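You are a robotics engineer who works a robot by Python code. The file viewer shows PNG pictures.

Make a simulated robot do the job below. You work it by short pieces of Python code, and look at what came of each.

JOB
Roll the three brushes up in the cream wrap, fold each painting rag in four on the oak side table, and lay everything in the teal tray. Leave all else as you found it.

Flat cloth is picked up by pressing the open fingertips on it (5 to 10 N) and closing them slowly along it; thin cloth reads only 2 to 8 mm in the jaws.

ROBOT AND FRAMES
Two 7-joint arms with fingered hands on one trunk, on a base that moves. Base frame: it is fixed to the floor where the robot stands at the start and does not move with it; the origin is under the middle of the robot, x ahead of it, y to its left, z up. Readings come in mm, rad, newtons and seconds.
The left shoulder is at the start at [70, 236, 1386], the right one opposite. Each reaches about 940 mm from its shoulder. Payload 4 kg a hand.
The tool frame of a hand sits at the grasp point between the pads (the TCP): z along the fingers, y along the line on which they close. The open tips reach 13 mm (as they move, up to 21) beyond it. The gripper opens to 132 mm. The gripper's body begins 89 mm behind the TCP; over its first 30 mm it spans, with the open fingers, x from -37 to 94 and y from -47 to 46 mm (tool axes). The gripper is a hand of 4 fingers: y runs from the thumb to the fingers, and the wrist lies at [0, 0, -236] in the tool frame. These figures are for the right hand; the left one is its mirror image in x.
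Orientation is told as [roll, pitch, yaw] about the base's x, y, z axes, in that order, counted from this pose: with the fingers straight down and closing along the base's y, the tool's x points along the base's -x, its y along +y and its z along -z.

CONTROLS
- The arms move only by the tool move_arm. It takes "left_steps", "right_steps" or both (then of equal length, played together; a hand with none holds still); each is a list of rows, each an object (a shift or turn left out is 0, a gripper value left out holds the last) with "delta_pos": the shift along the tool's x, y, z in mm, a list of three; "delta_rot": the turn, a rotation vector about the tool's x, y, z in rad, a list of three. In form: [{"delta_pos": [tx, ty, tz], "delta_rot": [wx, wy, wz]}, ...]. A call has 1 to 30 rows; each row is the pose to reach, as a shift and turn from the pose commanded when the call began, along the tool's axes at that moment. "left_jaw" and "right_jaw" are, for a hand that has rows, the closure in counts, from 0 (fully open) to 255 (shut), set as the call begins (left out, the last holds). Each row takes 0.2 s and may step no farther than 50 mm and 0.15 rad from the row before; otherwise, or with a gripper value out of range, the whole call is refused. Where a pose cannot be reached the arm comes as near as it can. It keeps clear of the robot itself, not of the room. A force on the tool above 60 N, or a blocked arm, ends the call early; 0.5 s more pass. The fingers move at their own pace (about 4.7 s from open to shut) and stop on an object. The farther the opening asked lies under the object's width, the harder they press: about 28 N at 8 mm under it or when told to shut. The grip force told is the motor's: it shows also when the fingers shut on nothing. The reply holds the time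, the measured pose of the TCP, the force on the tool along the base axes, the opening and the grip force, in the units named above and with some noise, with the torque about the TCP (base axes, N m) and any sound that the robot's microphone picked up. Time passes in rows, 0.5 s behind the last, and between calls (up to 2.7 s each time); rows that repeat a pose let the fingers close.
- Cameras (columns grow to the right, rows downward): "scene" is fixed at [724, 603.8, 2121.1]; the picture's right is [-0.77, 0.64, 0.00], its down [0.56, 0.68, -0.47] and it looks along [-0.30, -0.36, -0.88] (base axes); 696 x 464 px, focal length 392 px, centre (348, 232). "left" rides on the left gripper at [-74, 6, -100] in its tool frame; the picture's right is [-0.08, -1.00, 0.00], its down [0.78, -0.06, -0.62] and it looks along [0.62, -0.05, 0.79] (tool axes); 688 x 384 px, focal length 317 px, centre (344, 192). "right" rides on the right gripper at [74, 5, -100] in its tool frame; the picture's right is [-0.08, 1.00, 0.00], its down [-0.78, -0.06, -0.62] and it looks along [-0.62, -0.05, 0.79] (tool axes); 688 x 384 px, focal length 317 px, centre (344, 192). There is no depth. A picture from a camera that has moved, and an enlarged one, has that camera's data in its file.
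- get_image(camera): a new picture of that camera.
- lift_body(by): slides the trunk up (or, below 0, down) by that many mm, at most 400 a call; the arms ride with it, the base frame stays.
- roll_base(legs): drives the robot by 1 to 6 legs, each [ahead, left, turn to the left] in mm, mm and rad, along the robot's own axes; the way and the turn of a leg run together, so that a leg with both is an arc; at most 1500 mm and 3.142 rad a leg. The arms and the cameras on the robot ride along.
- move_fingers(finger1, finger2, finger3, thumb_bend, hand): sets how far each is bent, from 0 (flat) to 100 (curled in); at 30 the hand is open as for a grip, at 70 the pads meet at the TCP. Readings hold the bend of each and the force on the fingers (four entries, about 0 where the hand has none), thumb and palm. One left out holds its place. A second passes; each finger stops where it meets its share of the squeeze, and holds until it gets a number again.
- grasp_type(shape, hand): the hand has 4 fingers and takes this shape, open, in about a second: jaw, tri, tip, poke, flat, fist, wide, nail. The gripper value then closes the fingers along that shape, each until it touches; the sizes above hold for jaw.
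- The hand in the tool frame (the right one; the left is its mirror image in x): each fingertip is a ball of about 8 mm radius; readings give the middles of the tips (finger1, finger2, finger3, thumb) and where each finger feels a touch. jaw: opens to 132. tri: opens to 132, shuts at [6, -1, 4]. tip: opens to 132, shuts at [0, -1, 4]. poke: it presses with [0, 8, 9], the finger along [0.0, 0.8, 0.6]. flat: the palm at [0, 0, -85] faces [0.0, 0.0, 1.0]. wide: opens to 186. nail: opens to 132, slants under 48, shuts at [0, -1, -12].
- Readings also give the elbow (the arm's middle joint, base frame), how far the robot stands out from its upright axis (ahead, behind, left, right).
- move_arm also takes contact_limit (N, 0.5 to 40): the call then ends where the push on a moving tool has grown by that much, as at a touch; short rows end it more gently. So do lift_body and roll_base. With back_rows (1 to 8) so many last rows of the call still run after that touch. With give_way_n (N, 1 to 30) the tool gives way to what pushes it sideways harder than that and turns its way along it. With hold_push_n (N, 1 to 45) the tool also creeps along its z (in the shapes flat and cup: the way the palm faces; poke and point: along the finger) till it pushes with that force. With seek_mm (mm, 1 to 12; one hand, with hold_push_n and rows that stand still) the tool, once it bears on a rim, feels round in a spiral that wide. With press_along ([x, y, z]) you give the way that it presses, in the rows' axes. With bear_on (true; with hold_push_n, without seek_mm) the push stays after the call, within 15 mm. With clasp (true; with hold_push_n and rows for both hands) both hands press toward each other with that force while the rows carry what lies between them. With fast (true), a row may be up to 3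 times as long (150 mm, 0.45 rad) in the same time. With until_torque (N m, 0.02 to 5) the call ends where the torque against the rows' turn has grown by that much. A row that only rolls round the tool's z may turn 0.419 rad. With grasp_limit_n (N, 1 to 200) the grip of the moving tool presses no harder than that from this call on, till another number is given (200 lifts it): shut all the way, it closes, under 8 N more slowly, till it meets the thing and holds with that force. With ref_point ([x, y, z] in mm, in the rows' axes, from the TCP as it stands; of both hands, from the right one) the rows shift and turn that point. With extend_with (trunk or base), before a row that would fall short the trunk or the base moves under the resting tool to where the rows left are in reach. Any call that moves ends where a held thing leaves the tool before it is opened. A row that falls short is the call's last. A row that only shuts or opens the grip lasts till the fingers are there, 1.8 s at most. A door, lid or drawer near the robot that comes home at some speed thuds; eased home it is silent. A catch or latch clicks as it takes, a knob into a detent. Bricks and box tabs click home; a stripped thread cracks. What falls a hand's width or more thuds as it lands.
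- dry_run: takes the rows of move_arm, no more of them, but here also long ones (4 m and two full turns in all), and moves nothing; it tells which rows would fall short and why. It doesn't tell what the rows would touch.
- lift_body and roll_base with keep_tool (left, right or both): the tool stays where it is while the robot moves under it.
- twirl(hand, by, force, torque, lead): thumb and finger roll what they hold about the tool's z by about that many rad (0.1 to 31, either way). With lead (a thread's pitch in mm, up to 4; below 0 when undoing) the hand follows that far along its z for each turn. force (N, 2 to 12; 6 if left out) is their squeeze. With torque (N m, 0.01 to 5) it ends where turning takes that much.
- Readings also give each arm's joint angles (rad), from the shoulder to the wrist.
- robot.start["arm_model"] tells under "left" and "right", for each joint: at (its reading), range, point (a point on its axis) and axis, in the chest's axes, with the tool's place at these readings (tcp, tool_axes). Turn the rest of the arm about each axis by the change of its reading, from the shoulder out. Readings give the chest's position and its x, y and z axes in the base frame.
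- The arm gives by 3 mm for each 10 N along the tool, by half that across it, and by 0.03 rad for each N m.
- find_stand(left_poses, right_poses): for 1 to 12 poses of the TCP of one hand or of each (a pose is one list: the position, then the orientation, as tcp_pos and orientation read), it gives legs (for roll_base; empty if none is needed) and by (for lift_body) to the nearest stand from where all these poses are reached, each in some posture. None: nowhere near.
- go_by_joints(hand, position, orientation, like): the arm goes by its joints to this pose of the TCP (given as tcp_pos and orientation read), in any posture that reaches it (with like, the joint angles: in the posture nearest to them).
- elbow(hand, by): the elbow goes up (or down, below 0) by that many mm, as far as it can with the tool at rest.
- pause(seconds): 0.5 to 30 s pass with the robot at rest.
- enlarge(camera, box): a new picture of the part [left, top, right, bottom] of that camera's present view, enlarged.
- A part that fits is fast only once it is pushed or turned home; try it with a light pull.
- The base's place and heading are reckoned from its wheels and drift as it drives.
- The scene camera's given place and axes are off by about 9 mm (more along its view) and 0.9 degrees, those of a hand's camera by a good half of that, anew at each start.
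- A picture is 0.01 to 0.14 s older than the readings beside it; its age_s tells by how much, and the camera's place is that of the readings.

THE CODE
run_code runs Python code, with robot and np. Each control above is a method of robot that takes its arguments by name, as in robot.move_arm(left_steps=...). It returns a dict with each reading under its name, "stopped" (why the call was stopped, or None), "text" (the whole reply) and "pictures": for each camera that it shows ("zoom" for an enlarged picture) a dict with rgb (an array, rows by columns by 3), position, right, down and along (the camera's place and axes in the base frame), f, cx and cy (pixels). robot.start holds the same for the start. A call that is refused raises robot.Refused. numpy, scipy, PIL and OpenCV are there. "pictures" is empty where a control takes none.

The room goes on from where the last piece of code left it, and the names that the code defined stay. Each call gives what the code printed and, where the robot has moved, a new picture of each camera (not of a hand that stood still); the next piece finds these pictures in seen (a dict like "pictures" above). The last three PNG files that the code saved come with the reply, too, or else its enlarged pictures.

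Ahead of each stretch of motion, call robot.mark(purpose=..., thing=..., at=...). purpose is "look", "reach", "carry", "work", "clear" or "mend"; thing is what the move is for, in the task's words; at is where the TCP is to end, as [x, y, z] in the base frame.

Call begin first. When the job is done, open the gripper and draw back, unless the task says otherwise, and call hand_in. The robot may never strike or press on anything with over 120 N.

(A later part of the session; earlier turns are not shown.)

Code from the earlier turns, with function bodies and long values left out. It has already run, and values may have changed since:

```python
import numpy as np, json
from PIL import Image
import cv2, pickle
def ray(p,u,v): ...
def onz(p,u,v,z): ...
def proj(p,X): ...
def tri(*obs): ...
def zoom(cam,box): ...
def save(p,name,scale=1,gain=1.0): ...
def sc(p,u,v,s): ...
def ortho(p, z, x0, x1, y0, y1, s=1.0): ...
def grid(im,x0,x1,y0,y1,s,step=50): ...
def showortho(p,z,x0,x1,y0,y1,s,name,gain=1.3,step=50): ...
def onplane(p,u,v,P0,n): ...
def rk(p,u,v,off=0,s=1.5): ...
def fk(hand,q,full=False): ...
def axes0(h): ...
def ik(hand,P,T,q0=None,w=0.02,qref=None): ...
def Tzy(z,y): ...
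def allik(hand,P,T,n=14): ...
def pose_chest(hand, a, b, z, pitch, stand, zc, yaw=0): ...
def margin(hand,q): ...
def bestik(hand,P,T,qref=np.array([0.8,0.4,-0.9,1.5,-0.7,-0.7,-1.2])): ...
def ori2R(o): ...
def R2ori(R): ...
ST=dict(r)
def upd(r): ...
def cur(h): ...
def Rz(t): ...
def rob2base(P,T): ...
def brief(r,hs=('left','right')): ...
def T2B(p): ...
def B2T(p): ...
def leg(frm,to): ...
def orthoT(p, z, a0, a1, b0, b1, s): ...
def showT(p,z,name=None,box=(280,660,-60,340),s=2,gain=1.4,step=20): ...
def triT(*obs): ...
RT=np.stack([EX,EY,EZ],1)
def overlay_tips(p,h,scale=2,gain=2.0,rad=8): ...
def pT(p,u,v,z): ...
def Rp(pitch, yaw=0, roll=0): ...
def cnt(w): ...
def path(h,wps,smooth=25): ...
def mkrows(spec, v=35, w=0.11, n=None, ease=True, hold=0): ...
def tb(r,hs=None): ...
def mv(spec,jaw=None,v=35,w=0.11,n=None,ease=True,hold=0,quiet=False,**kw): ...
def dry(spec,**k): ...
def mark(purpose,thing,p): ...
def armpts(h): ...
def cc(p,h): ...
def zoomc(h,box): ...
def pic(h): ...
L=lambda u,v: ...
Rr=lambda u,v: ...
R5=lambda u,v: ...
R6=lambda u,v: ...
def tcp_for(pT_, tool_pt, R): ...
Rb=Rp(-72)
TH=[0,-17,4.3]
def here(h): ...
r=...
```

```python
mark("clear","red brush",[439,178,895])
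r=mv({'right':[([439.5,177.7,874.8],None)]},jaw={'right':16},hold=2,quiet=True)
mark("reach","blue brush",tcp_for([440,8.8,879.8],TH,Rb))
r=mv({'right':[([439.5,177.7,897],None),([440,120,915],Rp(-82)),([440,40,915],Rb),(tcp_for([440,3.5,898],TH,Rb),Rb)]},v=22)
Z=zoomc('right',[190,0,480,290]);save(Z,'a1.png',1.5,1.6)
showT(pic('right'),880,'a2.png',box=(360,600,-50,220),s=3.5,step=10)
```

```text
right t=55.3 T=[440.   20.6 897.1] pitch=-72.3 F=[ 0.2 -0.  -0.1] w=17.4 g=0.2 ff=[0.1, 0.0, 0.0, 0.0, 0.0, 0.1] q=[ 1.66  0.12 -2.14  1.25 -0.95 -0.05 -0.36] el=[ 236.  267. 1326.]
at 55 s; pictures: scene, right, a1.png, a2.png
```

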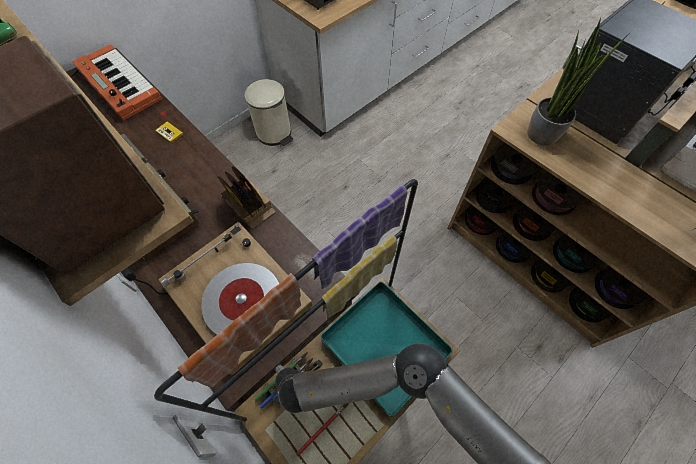

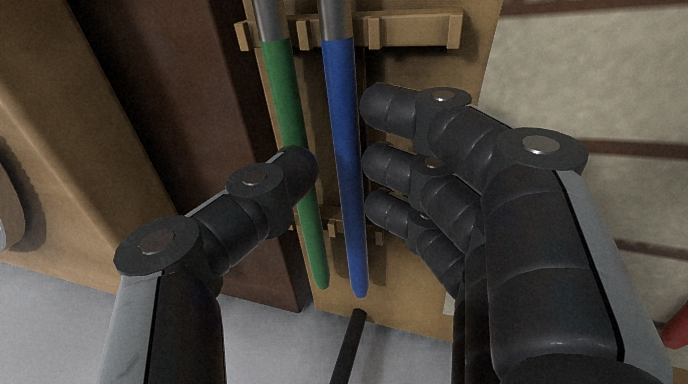

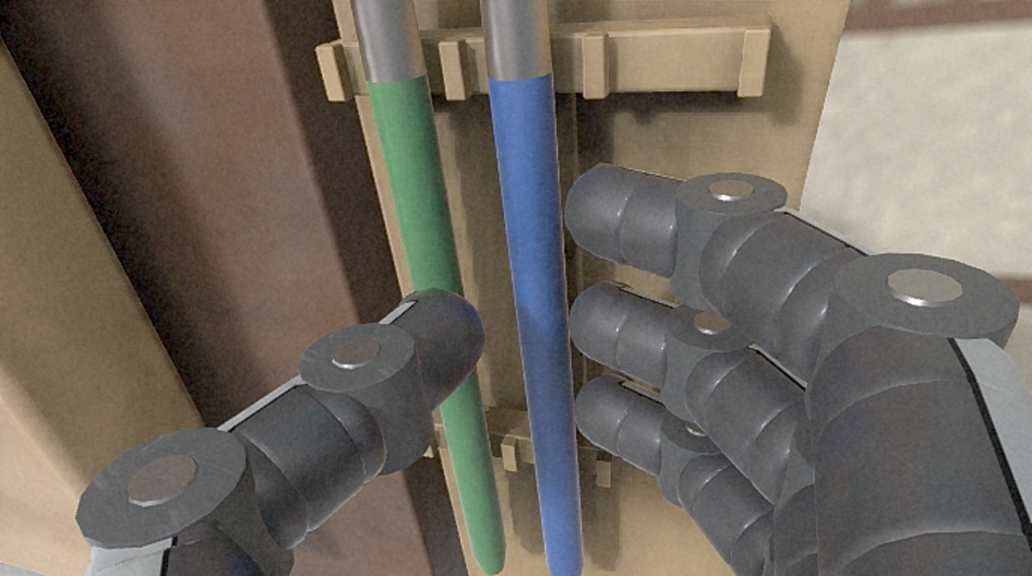

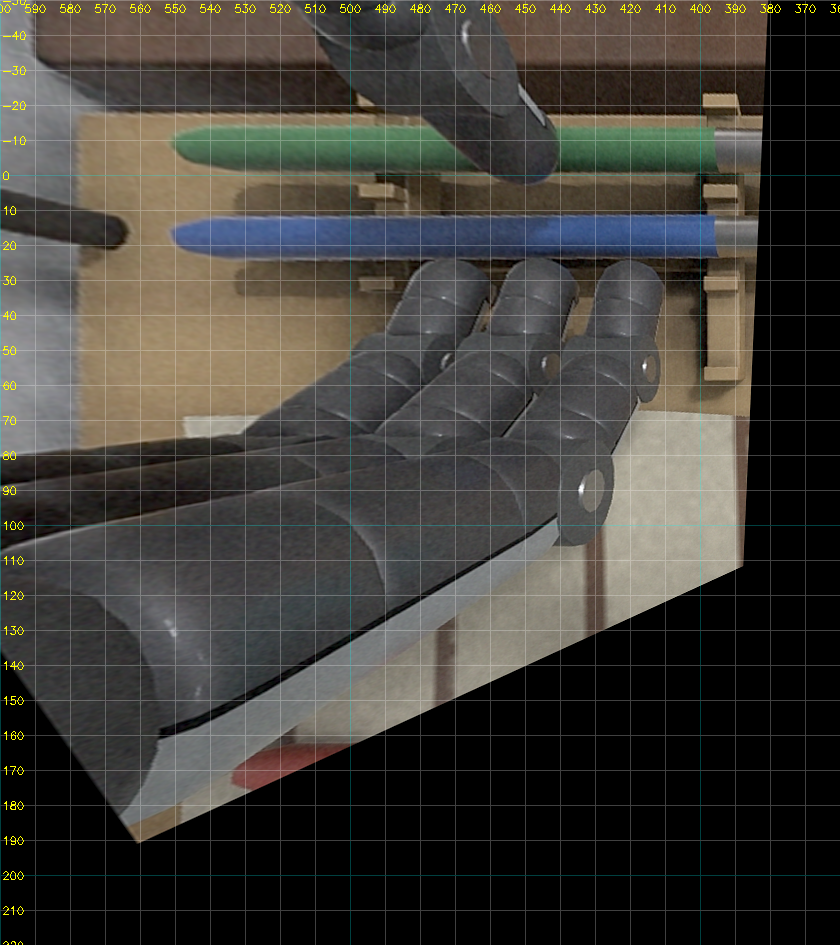

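```python
r=mv({'right':[(tcp_for([440,5,885],TH,Rb),Rb),(tcp_for([440,9.5,882],TH,Rb),Rb),(tcp_for([440,7.8,880],TH,Rb),Rb)]},v=3,contact_limit=4)
r=mv({'right':[here('right')]},jaw={'right':0},hold=3,grasp_limit_n=8)
print(ST['right_fingertips'])
```

```text
right t=57.6 T=[439.3  25.4 878.5] pitch=-71.7 F=[-0.  -0.5  0.4] w=16.6 g=0.1 ff=[0.1, 0.1, 0.0, 0.0, 0.4, 0.0] q=[ 1.62  0.14 -2.15  1.27 -0.91 -0.09 -0.36] el=[ 231.  268. 1315.]
   > right_touch: [-, -, -, [0.4, -8.7, 3.1]]
right t=59.6 T=[440.1  25.4 879. ] pitch=-71.6 F=[-0.3 -0.1  0.1] w=8.1 g=7.6 ff=[1.9, 2.6, 2.1, 0.0, 6.6, 0.0] q=[ 1.62  0.14 -2.15  1.26 -0.92 -0.09 -0.36] el=[ 232.  267. 1315.]
   > right_touch: [[22.4, 3.4, 4.6], [-0.2, 1.4, 6.1], [-23.2, 1.7, 5.3], [0.0, -9.2, 3.0]]
[[23.0, 9.0, 4.2], [0.0, 8.2, 4.9], [-22.8, 8.2, 5.5], [0.0, -16.8, 3.3]]
at 60 s; pictures: scene, right
```

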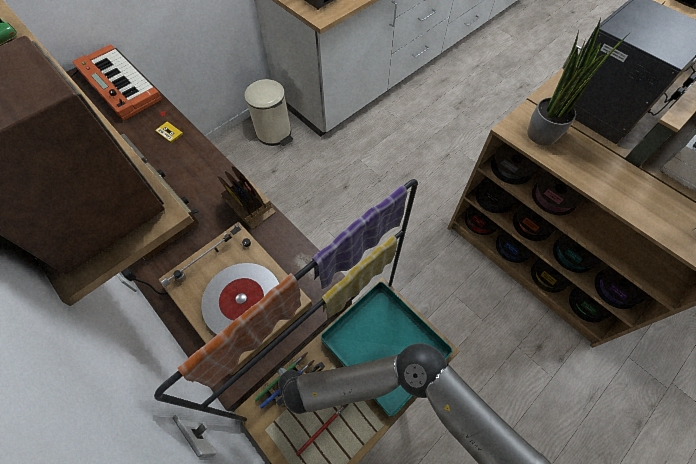

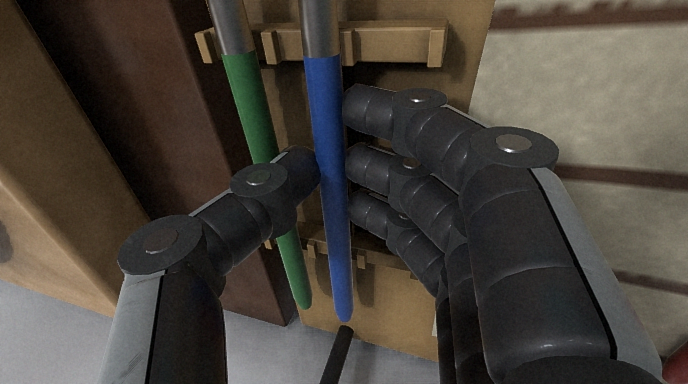

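```python
mark("carry","blue brush",[439,213,875])
r=mv({'right':[([440,25.4,905],Rp(-74)),([439,80,918],Rp(-78)),([439,200,912],Rp(-83)),([439,213,892],Rp(-83))]},v=22)
showT(pic('right'),871,'a2.png',box=(360,600,100,300),s=4,step=10)
```

```text
right t=62.4 T=[438.5 213.7 892.6] pitch=-82.9 F=[0.2 0.2 0.1] w=7.8 g=8.1 ff=[2.0, 2.5, 2.2, 0.1, 6.5, 0.0] q=[ 1.67  0.26 -2.05  1.84 -1.12 -0.15  0.01] el=[ 188.  272. 1332.]
   > right_touch: [[22.8, 3.3, 4.9], [0.0, 1.9, 6.3], [-22.9, 1.2, 6.1], [-0.4, -8.4, 3.3]]
at 62 s; pictures: scene, right, a2.png
```

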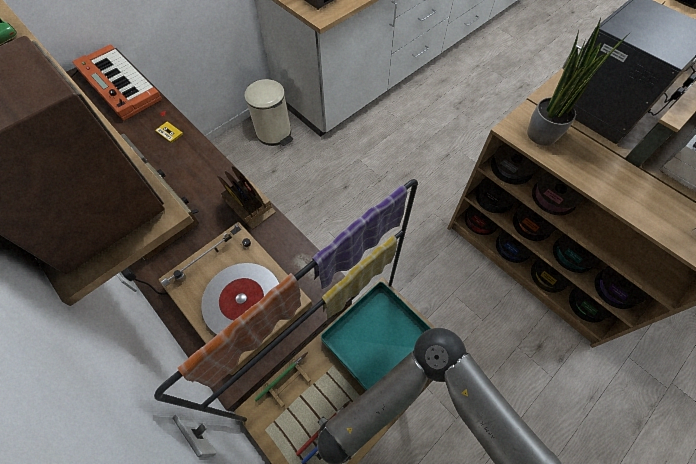

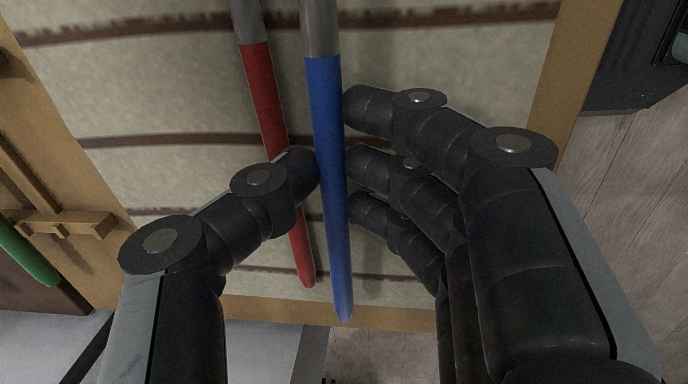

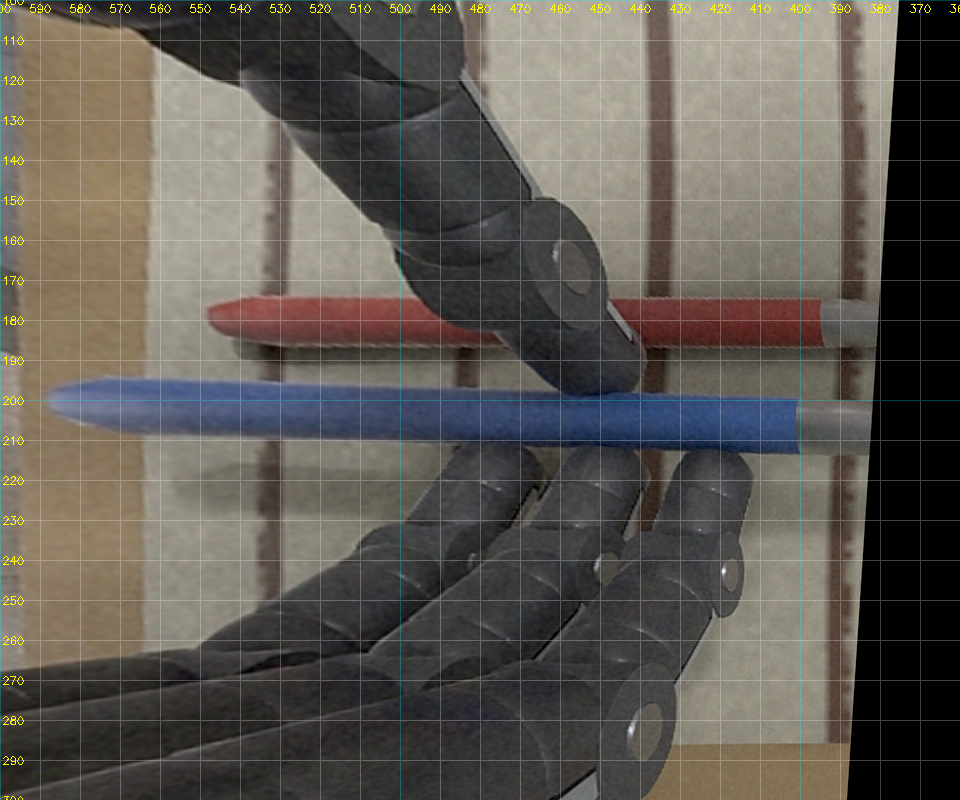

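```python
r=mv({'right':[([439,215,876],Rp(-84,1.2))]},v=5,contact_limit=2)
mark("clear","blue brush",[439,215,897])
r=mv({'right':[here('right')]},jaw={'right':16},hold=2,quiet=True)
Rg=Rp(-76); G=tcp_for([440,-7,876],[0,-1,4],Rg)
mark("reach","green brush",G)
r=mv({'right':[([439,214,897],None),([440,130,915],Rp(-80)),([440,20,913],Rg),(G+[0,0,16],Rg)]},v=24)
showT(pic('right'),880,'a2.png',box=(360,600,-50,120),s=4,step=10); print(G)
```

```text
right t=63.8 T=[439.2 214.9 875.2] pitch=-84.1 F=[ 0.1 -0.   0. ] w=7.8 g=8.1 ff=[1.9, 2.5, 2.1, 0.1, 6.7, 0.1] q=[ 1.65  0.25 -2.08  1.81 -1.08 -0.14 -0.04] el=[ 192.  271. 1324.]
   > right_touch: [[23.8, 2.6, 5.7], [0.2, 1.4, 5.8], [-22.7, 1.0, 6.2], [0.8, -9.9, 2.8]]
right t=68.4 T=[441.3  -5.  895. ] pitch=-76.1 F=[0.1 0.5 0.1] w=16.3 g=0.0 ff=[0.0, 0.1, 0.0, 0.0, 0.0, 0.0] q=[ 1.62  0.05 -2.14  1.02 -0.97  0.12 -0.49] el=[ 261.  267. 1312.]
[440.    -5.06 879.64]
at 68 s; pictures: scene, right, a2.png
```

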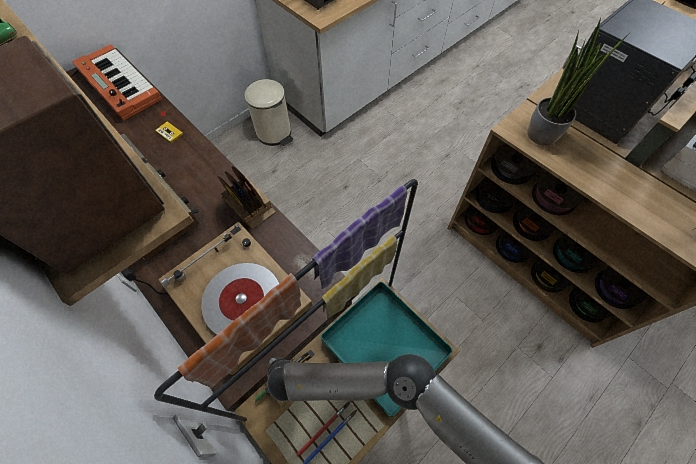

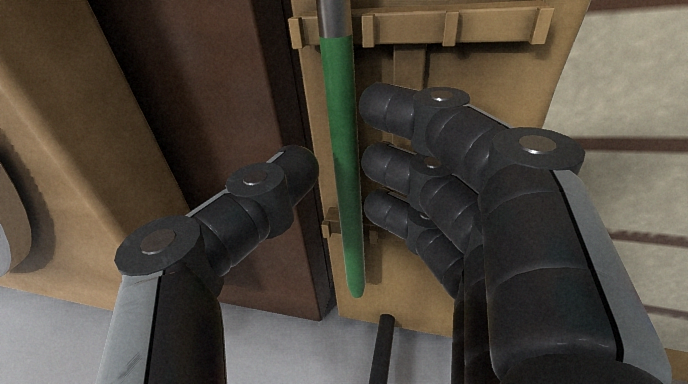

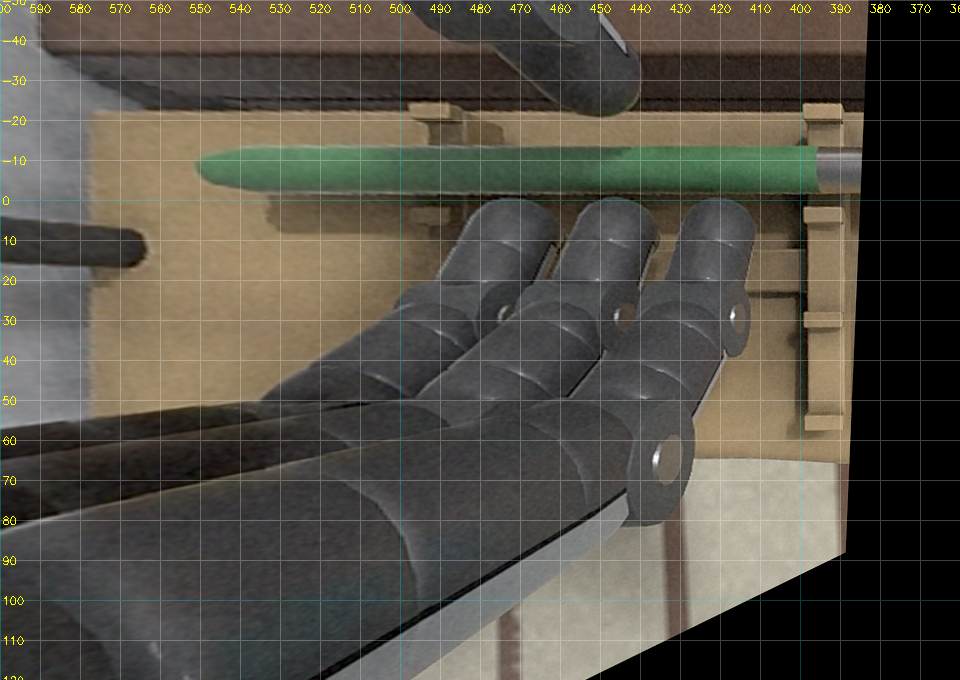

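```python
r=mv({'right':[(G+[0,-0.8,0],Rg)]},v=4,contact_limit=2.5)
r=mv({'right':[here('right')]},jaw={'right':0},hold=3,grasp_limit_n=8)
print(ST['right_fingertips'])
```

```text
right t=70.2 T=[440.3  -6.4 879.4] pitch=-76.0 F=[-0.3 -0.5  1. ] w=16.3 g=0.0 ff=[0.4, 0.2, 0.3, 0.0, 0.0, 0.0] q=[ 1.59  0.04 -2.15  0.98 -0.95  0.11 -0.49] el=[ 266.  268. 1301.]
   > right_touch: [[23.3, 20.4, 12.3], [0.5, 20.0, 11.7], -, -]
right t=71.7 T=[440.6  -6.2 879.1] pitch=-76.0 F=[0.  0.  0.3] w=6.7 g=7.4 ff=[2.9, 2.9, 2.8, 0.0, 8.4, 0.0] q=[ 1.59  0.04 -2.15  0.98 -0.95  0.11 -0.49] el=[ 266.  268. 1301.]
   > right_touch: [[22.5, 5.4, 6.6], [0.1, 5.4, 5.0], [-23.0, 4.7, 5.8], [0.7, -6.2, 3.6]]
[[22.7, 11.3, 6.0], [0.3, 10.5, 6.7], [-22.4, 12.2, 4.7], [0.0, -14.2, 3.2]]
at 72 s; pictures: scene, right
```

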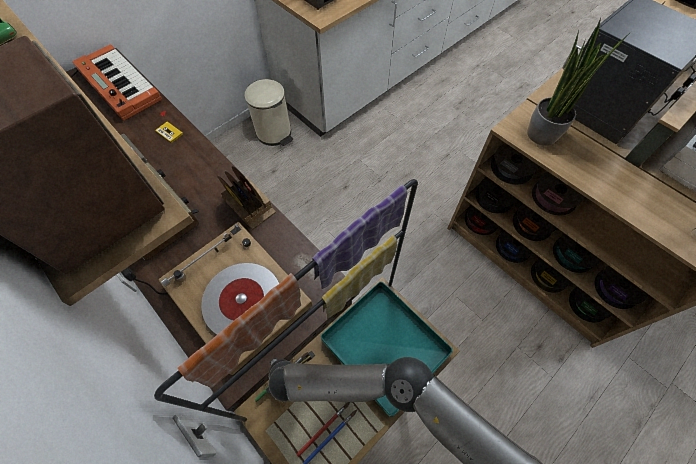

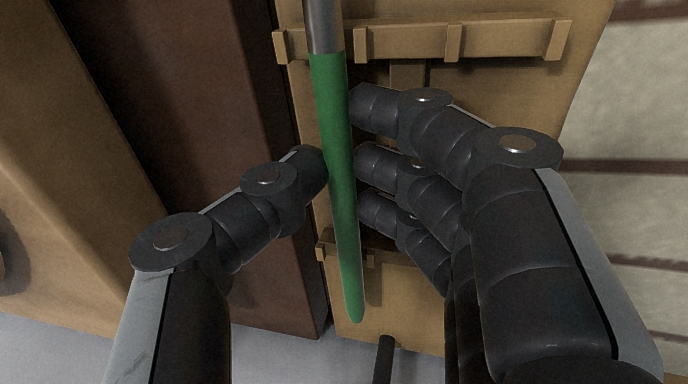

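```python
mark("carry","green brush",[439,243,876])
r=mv({'right':[([440.5,-6.2,905],Rp(-76)),([439,60,918],Rp(-78)),([439,228,912],Rp(-84)),([439,243,892],Rp(-84))]},v=24)
showT(pic('right'),871,'a2.png',box=(360,600,120,320),s=4,step=10)
```

```text
right t=74.9 T=[437.8 243.3 892.1] pitch=-84.0 F=[-0.1  0.   0.1] w=7.4 g=8.0 ff=[3.1, 3.1, 2.9, 0.0, 8.9, 0.0] q=[ 1.66  0.27 -2.04  1.92 -1.14 -0.18  0.08] el=[ 186.  272. 1330.]
   > right_touch: [[22.8, 4.8, 5.1], [0.4, 4.3, 5.1], [-23.2, 5.5, 4.8], [0.3, -5.3, 3.0]]
at 75 s; pictures: scene, right, a2.png
```

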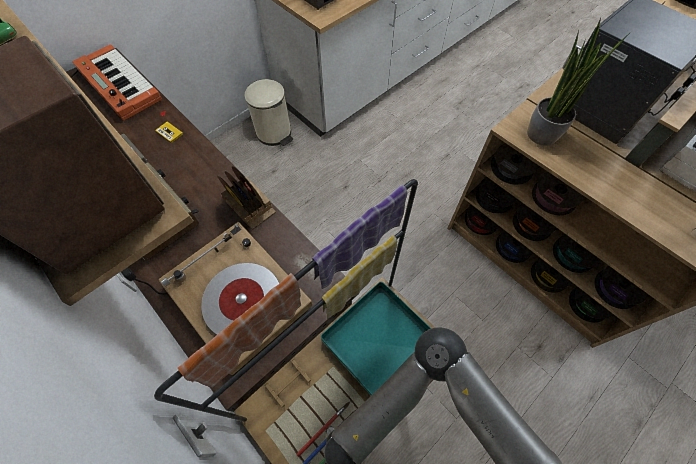

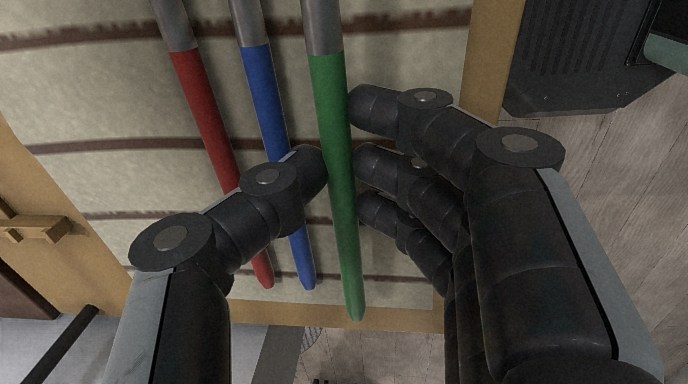

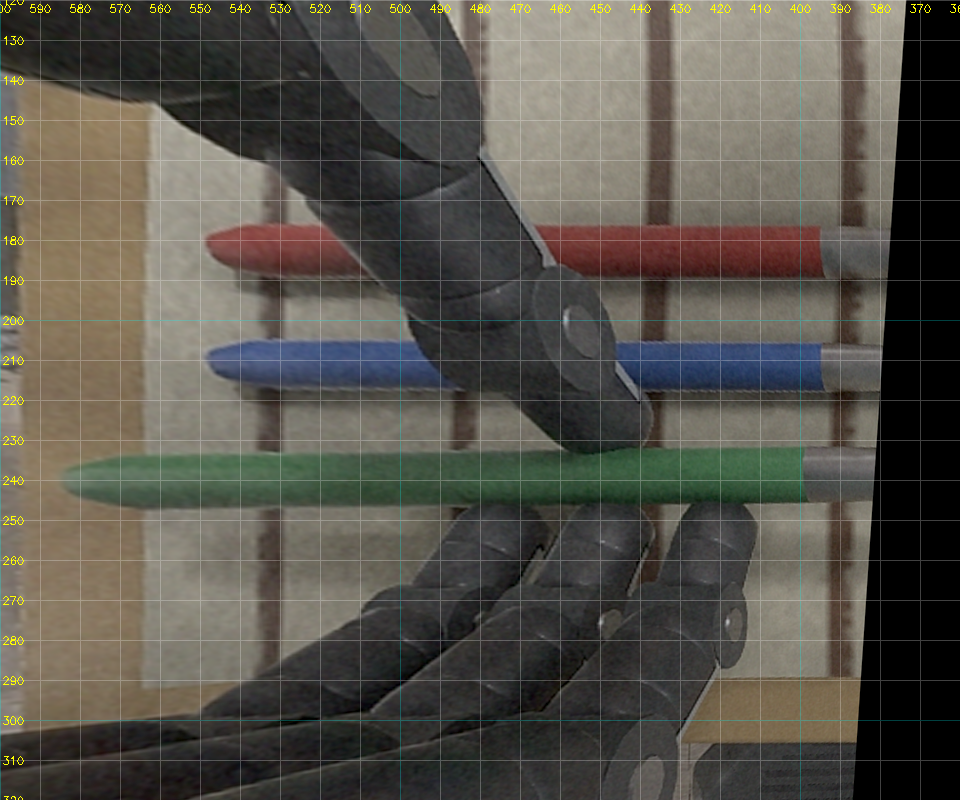

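```python
r=mv({'right':[([439,244,875.6],Rp(-85,-0.5))]},v=5,contact_limit=2)
mark("clear","green brush",[439,244,897])
r=mv({'right':[here('right')]},jaw={'right':16},hold=2,quiet=True)
r=mv({'right':[([439,244,897],None)]},v=12,quiet=True)
mark("reach","the three brushes",[441,213,877])
r=mv({'right':[([441,213,903],Rp(-90))]},jaw={'right':88},n=8,hold=4)
print(ST['right_fingertips'],ST['right_bend'])
showT(pic('right'),871,'a2.png',box=(360,600,120,320),s=4,step=10)
```

```text
right t=76.3 T=[439.6 244.2 875.9] pitch=-84.9 F=[-0.2 -0.1  0.1] w=7.4 g=8.1 ff=[3.2, 3.1, 2.9, 0.0, 8.9, 0.1] q=[ 1.62  0.27 -2.05  1.89 -1.11 -0.18  0.04] el=[ 186.  271. 1318.]
   > right_touch: [[22.5, 5.3, 5.4], [0.4, 5.1, 5.3], [-23.4, 5.4, 4.4], [-0.1, -6.4, 2.8]]
right t=81.7 T=[440.9 213.  903.8] pitch=-90.0 F=[-0.3 -0.1  0.3] w=85.8 g=0.1 ff=[0.0, 0.0, 0.0, 0.1, 0.0, 0.0] q=[ 1.68  0.26 -2.02  1.75 -1.13  0.02 -0.07] el=[ 189.  272. 1338.]
[[23.5, 52.2, 4.4], [0.1, 52.2, 5.0], [-23.1, 51.6, 4.2], [-0.4, -52.5, 4.4]] [44.0, 43.0, 44.0, 44.0]
at 82 s; pictures: scene, right, a2.png
```

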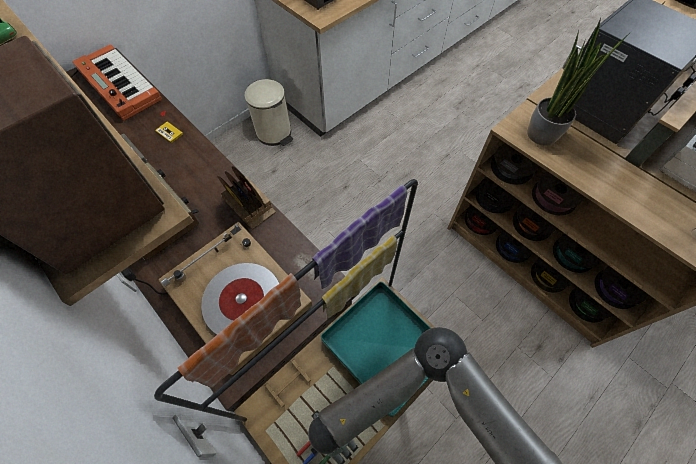

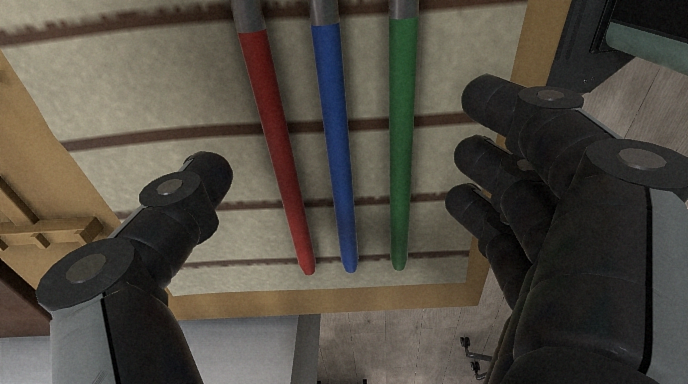

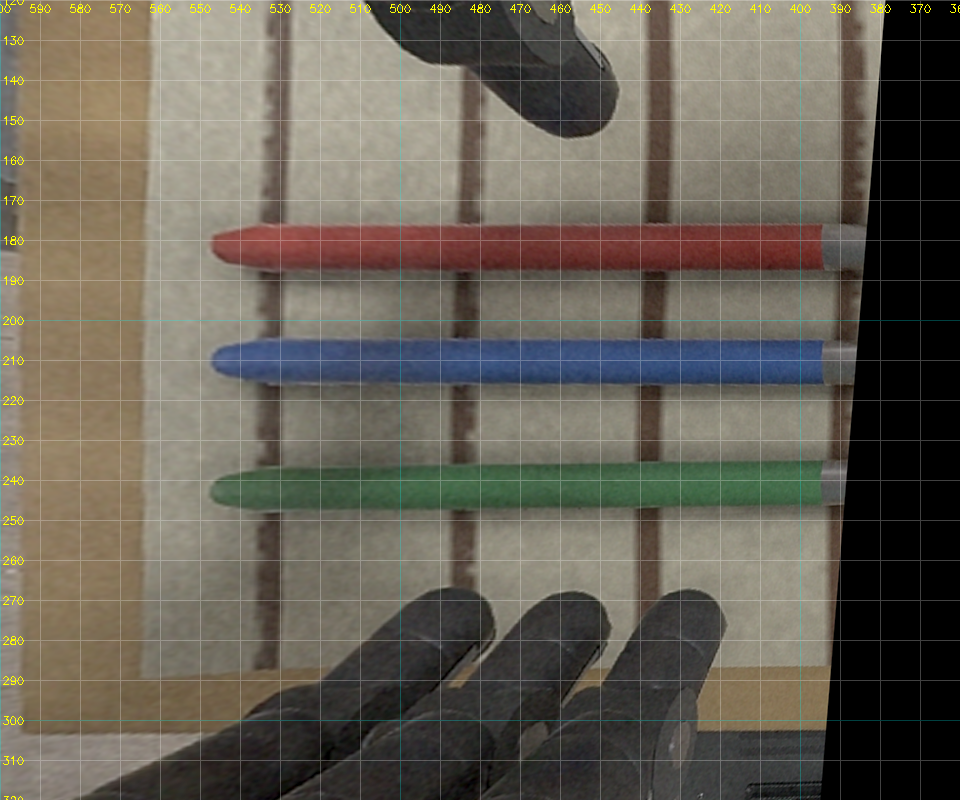

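```python
r=mv({'right':[([443,211,876],None)]},v=8,contact_limit=3)
mark("work","the three brushes",[443,208,876])
r=mv({'right':[([443,208,876],None)]},jaw={'right':33},n=8,hold=8,grasp_limit_n=2.5)
print(ST['right_fingertips'])
```

```text
right t=83.3 T=[443.  211.  875.5] pitch=-90.0 F=[-0.2  0.2  0.5] w=85.8 g=0.0 ff=[0.0, 0.0, 0.0, 0.0, 0.0, 0.1] q=[ 1.62  0.24 -2.05  1.7  -1.1  -0.01 -0.1 ] el=[ 196.  270. 1319.]
right t=88.3 T=[443.3 208.2 876.1] pitch=-90.0 F=[-0.1  0.4  0.3] w=34.8 g=0.0 ff=[0.0, 0.0, 0.0, 0.0, 0.0, 0.1] q=[ 1.62  0.24 -2.05  1.69 -1.1  -0.   -0.1 ] el=[ 196.  270. 1319.]
[[23.4, 24.4, 4.8], [-0.1, 24.2, 5.7], [-22.9, 25.0, 4.2], [-0.1, -27.0, 3.2]]
at 88 s; pictures: scene, right
```

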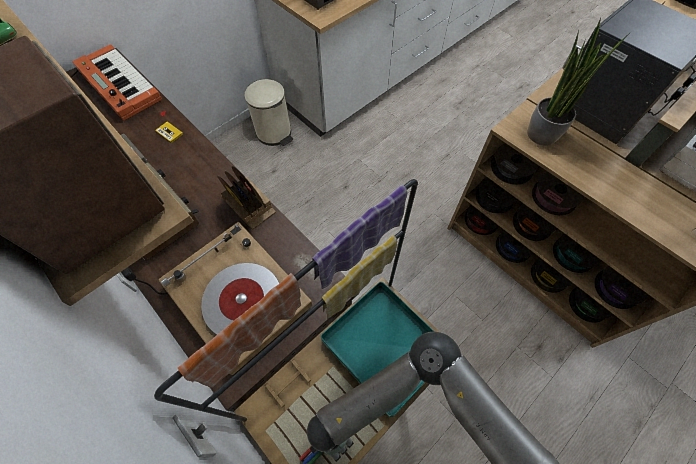

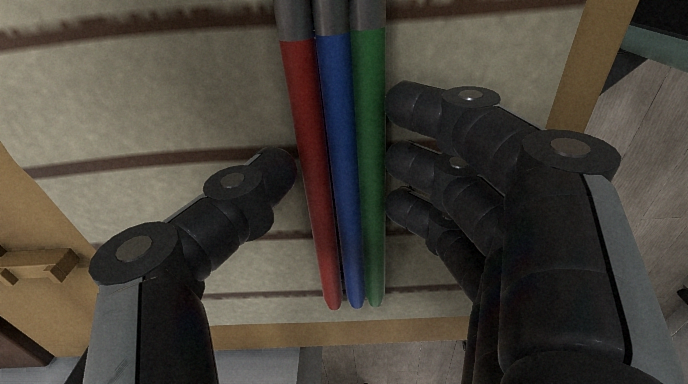

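```python
mark("reach","cream wrap",[371,264,890])
RV=Rp(-90)
spec={'right':[([443.3,208.2,897],RV),([420,235,902],RV),([371,264,898],RV),([371,264,888],RV)],
      'left':[([620,318,928],RV),([580,295,920],RV),([511,264,900],RV),([511,264,888],RV)]}
dry(spec,v=12)
r=mv({'right':[([443.3,208.2,897],RV)],'left':[([625,320,928],RV)]},jaw={'right':39,'left':27},v=6,quiet=True)
r=mv({h:s[1:] for h,s in spec.items()},jaw={'right':27},v=13)
Image.fromarray(np.hstack([showT(pic('left'),865,box=(290,620,160,330),s=2.2,step=10*2),showT(pic('right'),865,box=(290,620,160,330),s=2.2,step=20)])).save('a1.png')
```

```text
every row is in reach
left fingertips at the last pose, as now bent (base frame): [[822.0, 685.0, 883.0], [799.0, 684.0, 883.0], [776.0, 683.0, 883.0], [804.0, 534.0, 884.0]]
right fingertips at the last pose, as now bent (base frame): [[637.0, 629.0, 883.0], [660.0, 630.0, 883.0], [683.0, 631.0, 883.0], [662.0, 578.0, 885.0]]
right t=93.7 T=[371.4 263.6 889.2] pitch=-90.3 F=[0.1 0.1 0.6] w=27.8 g=0.1 ff=[0.0, 0.1, 0.1, 0.0, 0.0, 0.1] q=[ 1.68  0.46 -2.08  2.01 -1.11 -0.1  -0.05] el=[ 123.  289. 1333.]
left t=93.7 T=[510.4 263.6 887.9] pitch=-89.8 F=[-0.1  0.1  0.4] w=27.0 g=0.1 ff=[0.1, 0.0, 0.0, 0.0, 0.0, 0.2] q=[ 1.66  0.19 -2.04  1.86 -1.11 -0.04  0.03] el=[ 762.  284. 1331.]
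at 94 s; pictures: scene, right, left, a1.png
```

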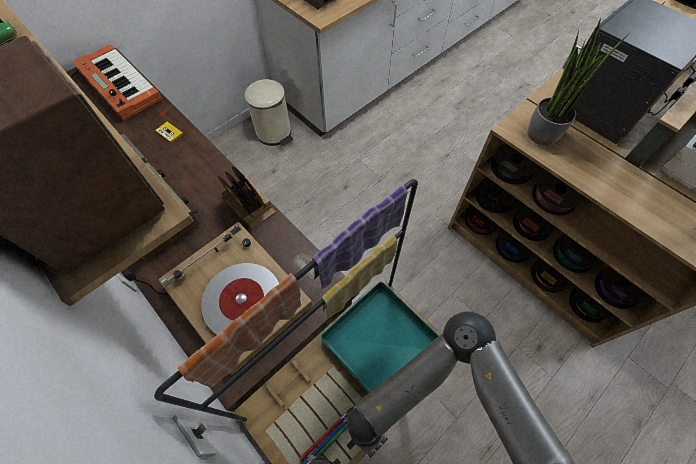

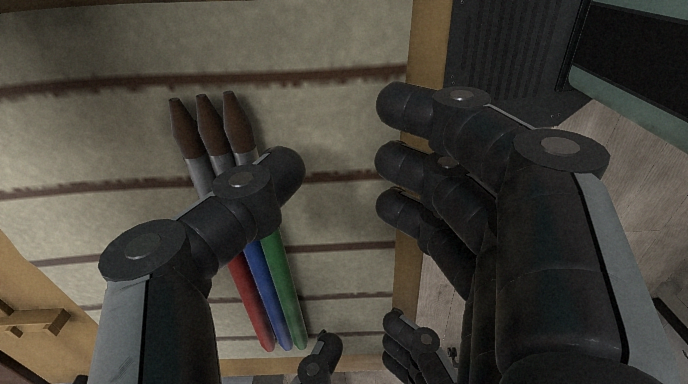

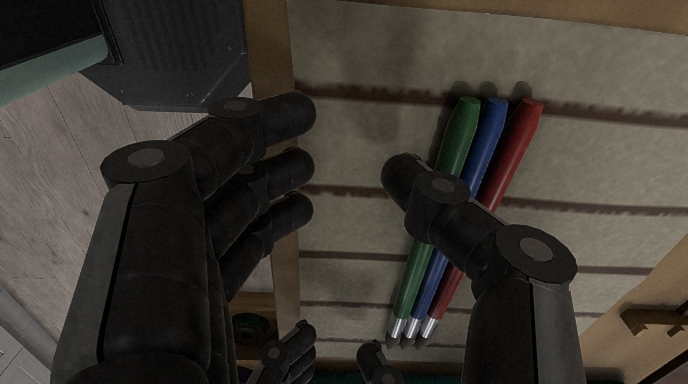

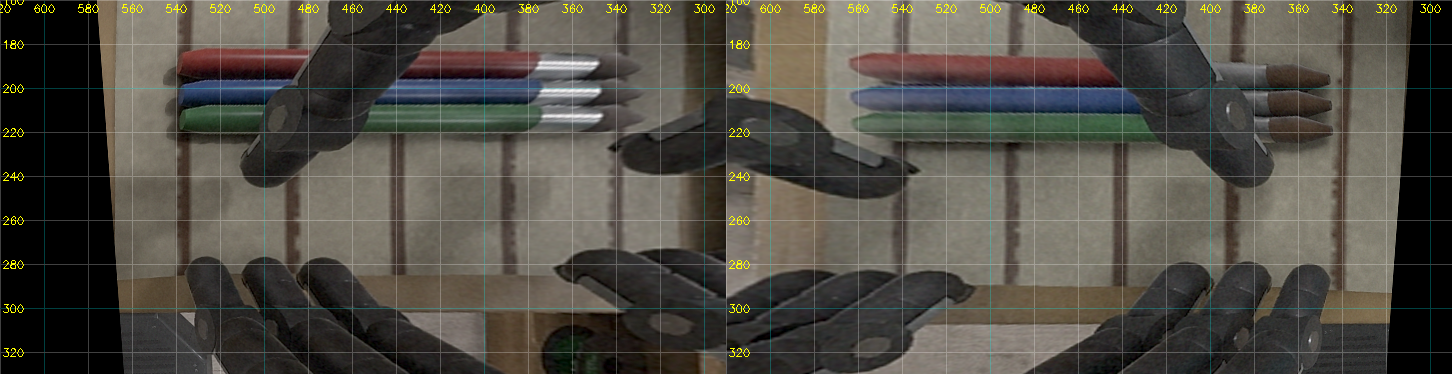

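```python
LOFF=np.array([-1,-4.5,0])
r=mv({'right':[([371,263.6,875.5],RV)],'left':[([510.4,259.2,875.5],RV)]},v=4,contact_limit=3)
r=mv({'right':[here('right')],'left':[here('left')]},hold=5,hold_push_n=6)
print(ST['left_fingertips'],ST['right_fingertips'])
```

```text
right t=95.1 T=[370.6 263.3 875.3] pitch=-90.0 F=[-0.2 -0.1  0.4] w=27.8 g=0.1 ff=[0.1, 0.1, 0.0, 0.0, 0.0, 0.1] q=[ 1.65  0.46 -2.09  1.99 -1.09 -0.13 -0.07] el=[ 122.  289. 1323.]
left t=95.1 T=[510.7 258.6 876.9] pitch=-90.0 F=[0.5 0.1 1.8] w=27.0 g=0.1 ff=[0.1, 0.0, 0.0, 0.0, 0.0, 0.0] q=[ 1.64  0.18 -2.05  1.82 -1.1  -0.05  0.01] el=[ 760.  283. 1323.]
right t=96.8 T=[370.8 263.1 874.2] pitch=-90.2 F=[-1.1 -0.1  5.8] w=27.4 g=0.2 ff=[0.1, 0.1, 0.0, 0.0, 0.0, 0.0] q=[ 1.65  0.46 -2.09  1.98 -1.09 -0.12 -0.07] el=[ 124.  288. 1322.]
left t=96.8 T=[510.8 258.4 876.8] pitch=-90.0 F=[0.7 0.6 8. ] w=26.6 g=0.0 ff=[0.1, 0.0, 0.0, 0.1, 0.1, 0.0] q=[ 1.64  0.19 -2.05  1.82 -1.09 -0.05  0.01] el=[ 761.  283. 1322.]
[[-22.8, 21.1, 4.9], [-0.1, 21.0, 5.5], [23.8, 19.8, 5.3], [0.4, -22.5, 4.4]] [[22.7, 21.2, 4.9], [0.3, 22.0, 5.5], [-23.2, 20.9, 5.1], [-0.1, -22.6, 3.1]]
at 97 s; pictures: scene, right, left
```

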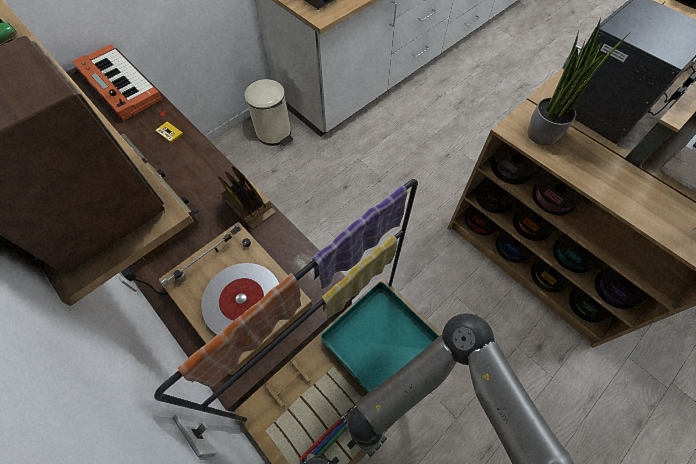

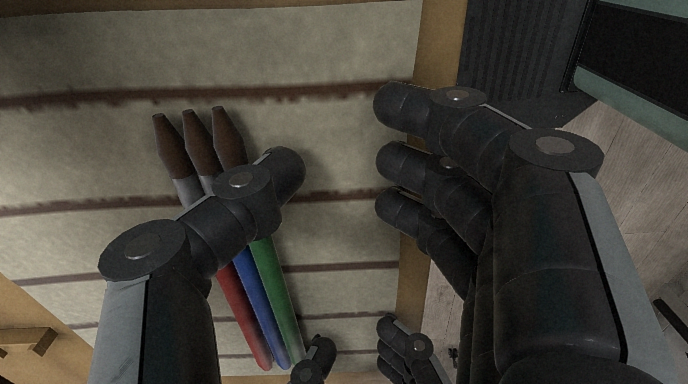

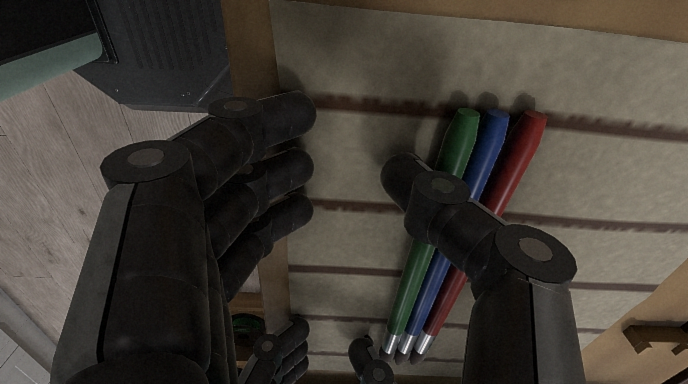

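```python
mark("work","cream wrap",[371,263,874])
r=mv({'right':[here('right')],'left':[here('left')]},jaw={'left':0,'right':0},hold=10,hold_push_n=6,grasp_limit_n=7.5)
print(ST['left_fingertips'],ST['right_fingertips'])
save(zoom('right',[190,0,500,384]),'a1.png',1.5,1.8);save(zoom('left',[190,0,500,384]),'a2.png',1.5,2)
```

```text
right t=100.9 T=[371.7 263.  874.5] pitch=-89.9 F=[ 0.6 -0.7  6.7] w=0.0 g=7.9 ff=[0.1, 0.7, 0.1, 0.1, 0.0, 0.1] q=[ 1.65  0.46 -2.09  1.98 -1.09 -0.13 -0.07] el=[ 123.  289. 1322.]
left t=100.9 T=[510.3 258.7 877.4] pitch=-89.8 F=[-0.4 -0.7  4.2] w=0.0 g=7.8 ff=[0.1, 0.1, 0.0, 0.0, 0.0, 0.1] q=[ 1.64  0.18 -2.05  1.82 -1.1  -0.05  0.01] el=[ 760.  282. 1322.]
   > right_touch: [-, [-1.1, 6.4, 15.5], -, -]
[[-22.4, -1.0, 4.3], [-0.3, 9.1, 5.3], [23.6, -0.2, 4.7], [-0.6, -8.4, 4.4]] [[22.4, -1.3, 3.2], [0.4, 8.6, 6.1], [-22.9, 0.0, 3.5], [0.1, -9.0, 4.2]]
at 101 s; pictures: scene, right, left, a1.png, a2.png
```

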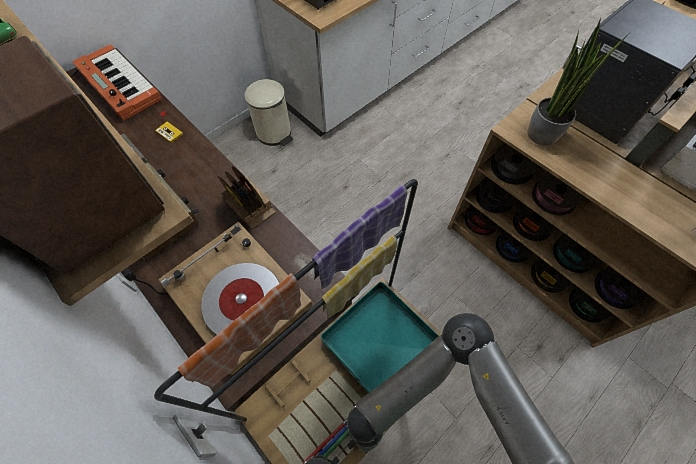

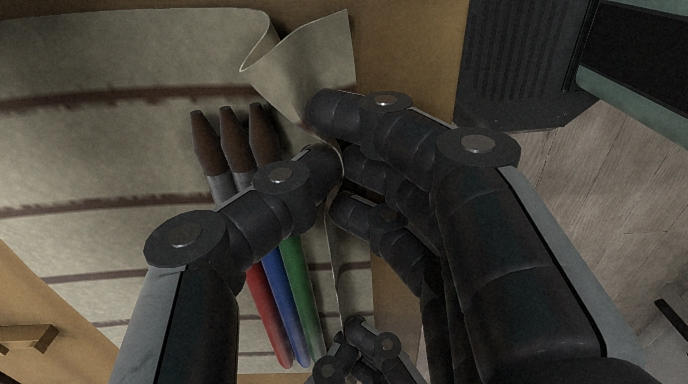

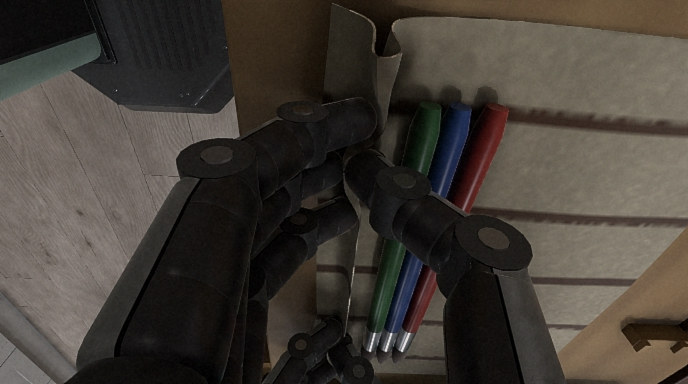

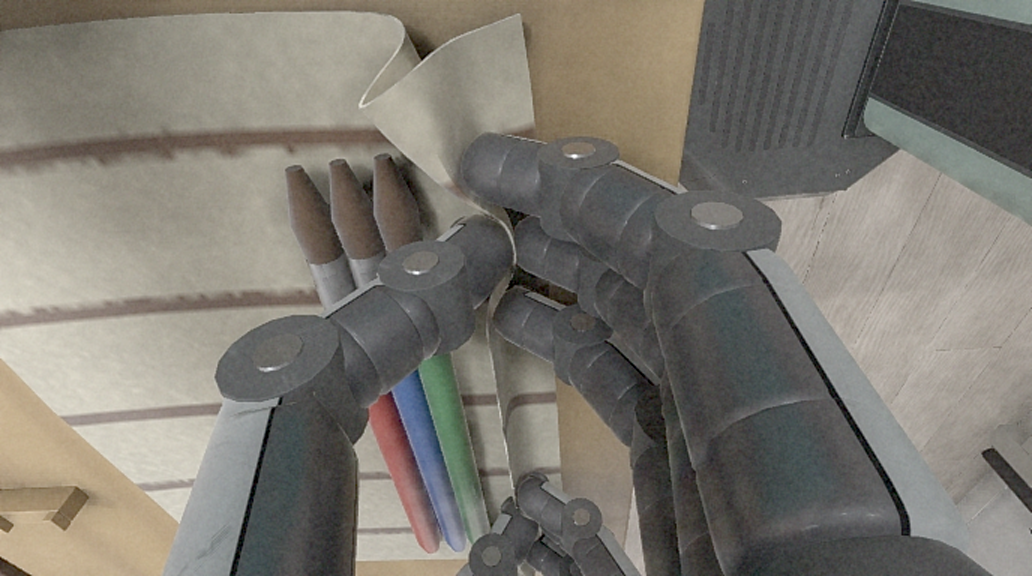

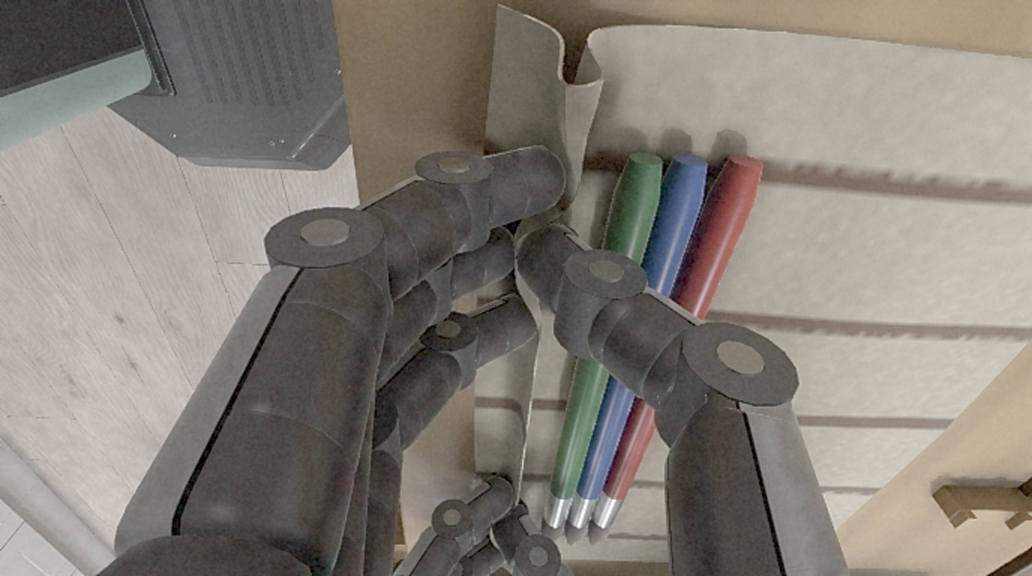

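```python
LOFF=np.array([-0.5,-4.5,2.7])
PIN=[0,0,4.5]
def both(pts,ar=371,al=511,tool=PIN):
    # pts: (b,z,pitch) of a tool point; the same for both hands
    return {'right':[(tcp_for([ar,b,z],tool,Rp(p)),Rp(p)) for b,z,p in pts],'left':[(tcp_for([al,b,z],tool,Rp(p))+LOFF,Rp(p)) for b,z,p in pts]}
def look(box=[150,0,540,384],g=1.8,s=1.0,name='a1.png'):
    a=[zoomc(h,box) for h in('left','right')]
    ims=[np.clip(255*(p['rgb']/255.)**(1/g),0,255).astype(np.uint8) for p in a]
    im=np.hstack(ims)
    if s!=1: im=cv2.resize(im,None,fx=s,fy=s,interpolation=cv2.INTER_CUBIC)
    Image.fromarray(im).save(name); return a
mark("work","cream wrap",[371,240,899])
r=mv(both([(261,882,-92),(252,891,-96),(238,895,-100)]),v=6,jaw={'left':0,'right':0},grasp_limit_n=12)
_=look()
```

```text
right t=103.0 T=[370.7 237.7 897.1] pitch=-100.0 F=[ 3.  -0.2  0.5] w=0.0 g=12.0 ff=[0.1, 0.1, 0.1, 0.1, 0.0, 0.1] q=[ 1.67  0.43 -2.05  1.78 -1.16  0.17 -0.21] el=[ 133.  285. 1332.]
left t=103.0 T=[509.8 233.2 900.1] pitch=-100.5 F=[-3.   0.2  0.2] w=0.0 g=11.8 ff=[0.1, 0.0, 0.1, 0.1, 0.0, 0.0] q=[ 1.66  0.16 -2.03  1.59 -1.16  0.26 -0.17] el=[ 750.  282. 1330.]
at 103 s; pictures: scene, right, left, a1.png
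```

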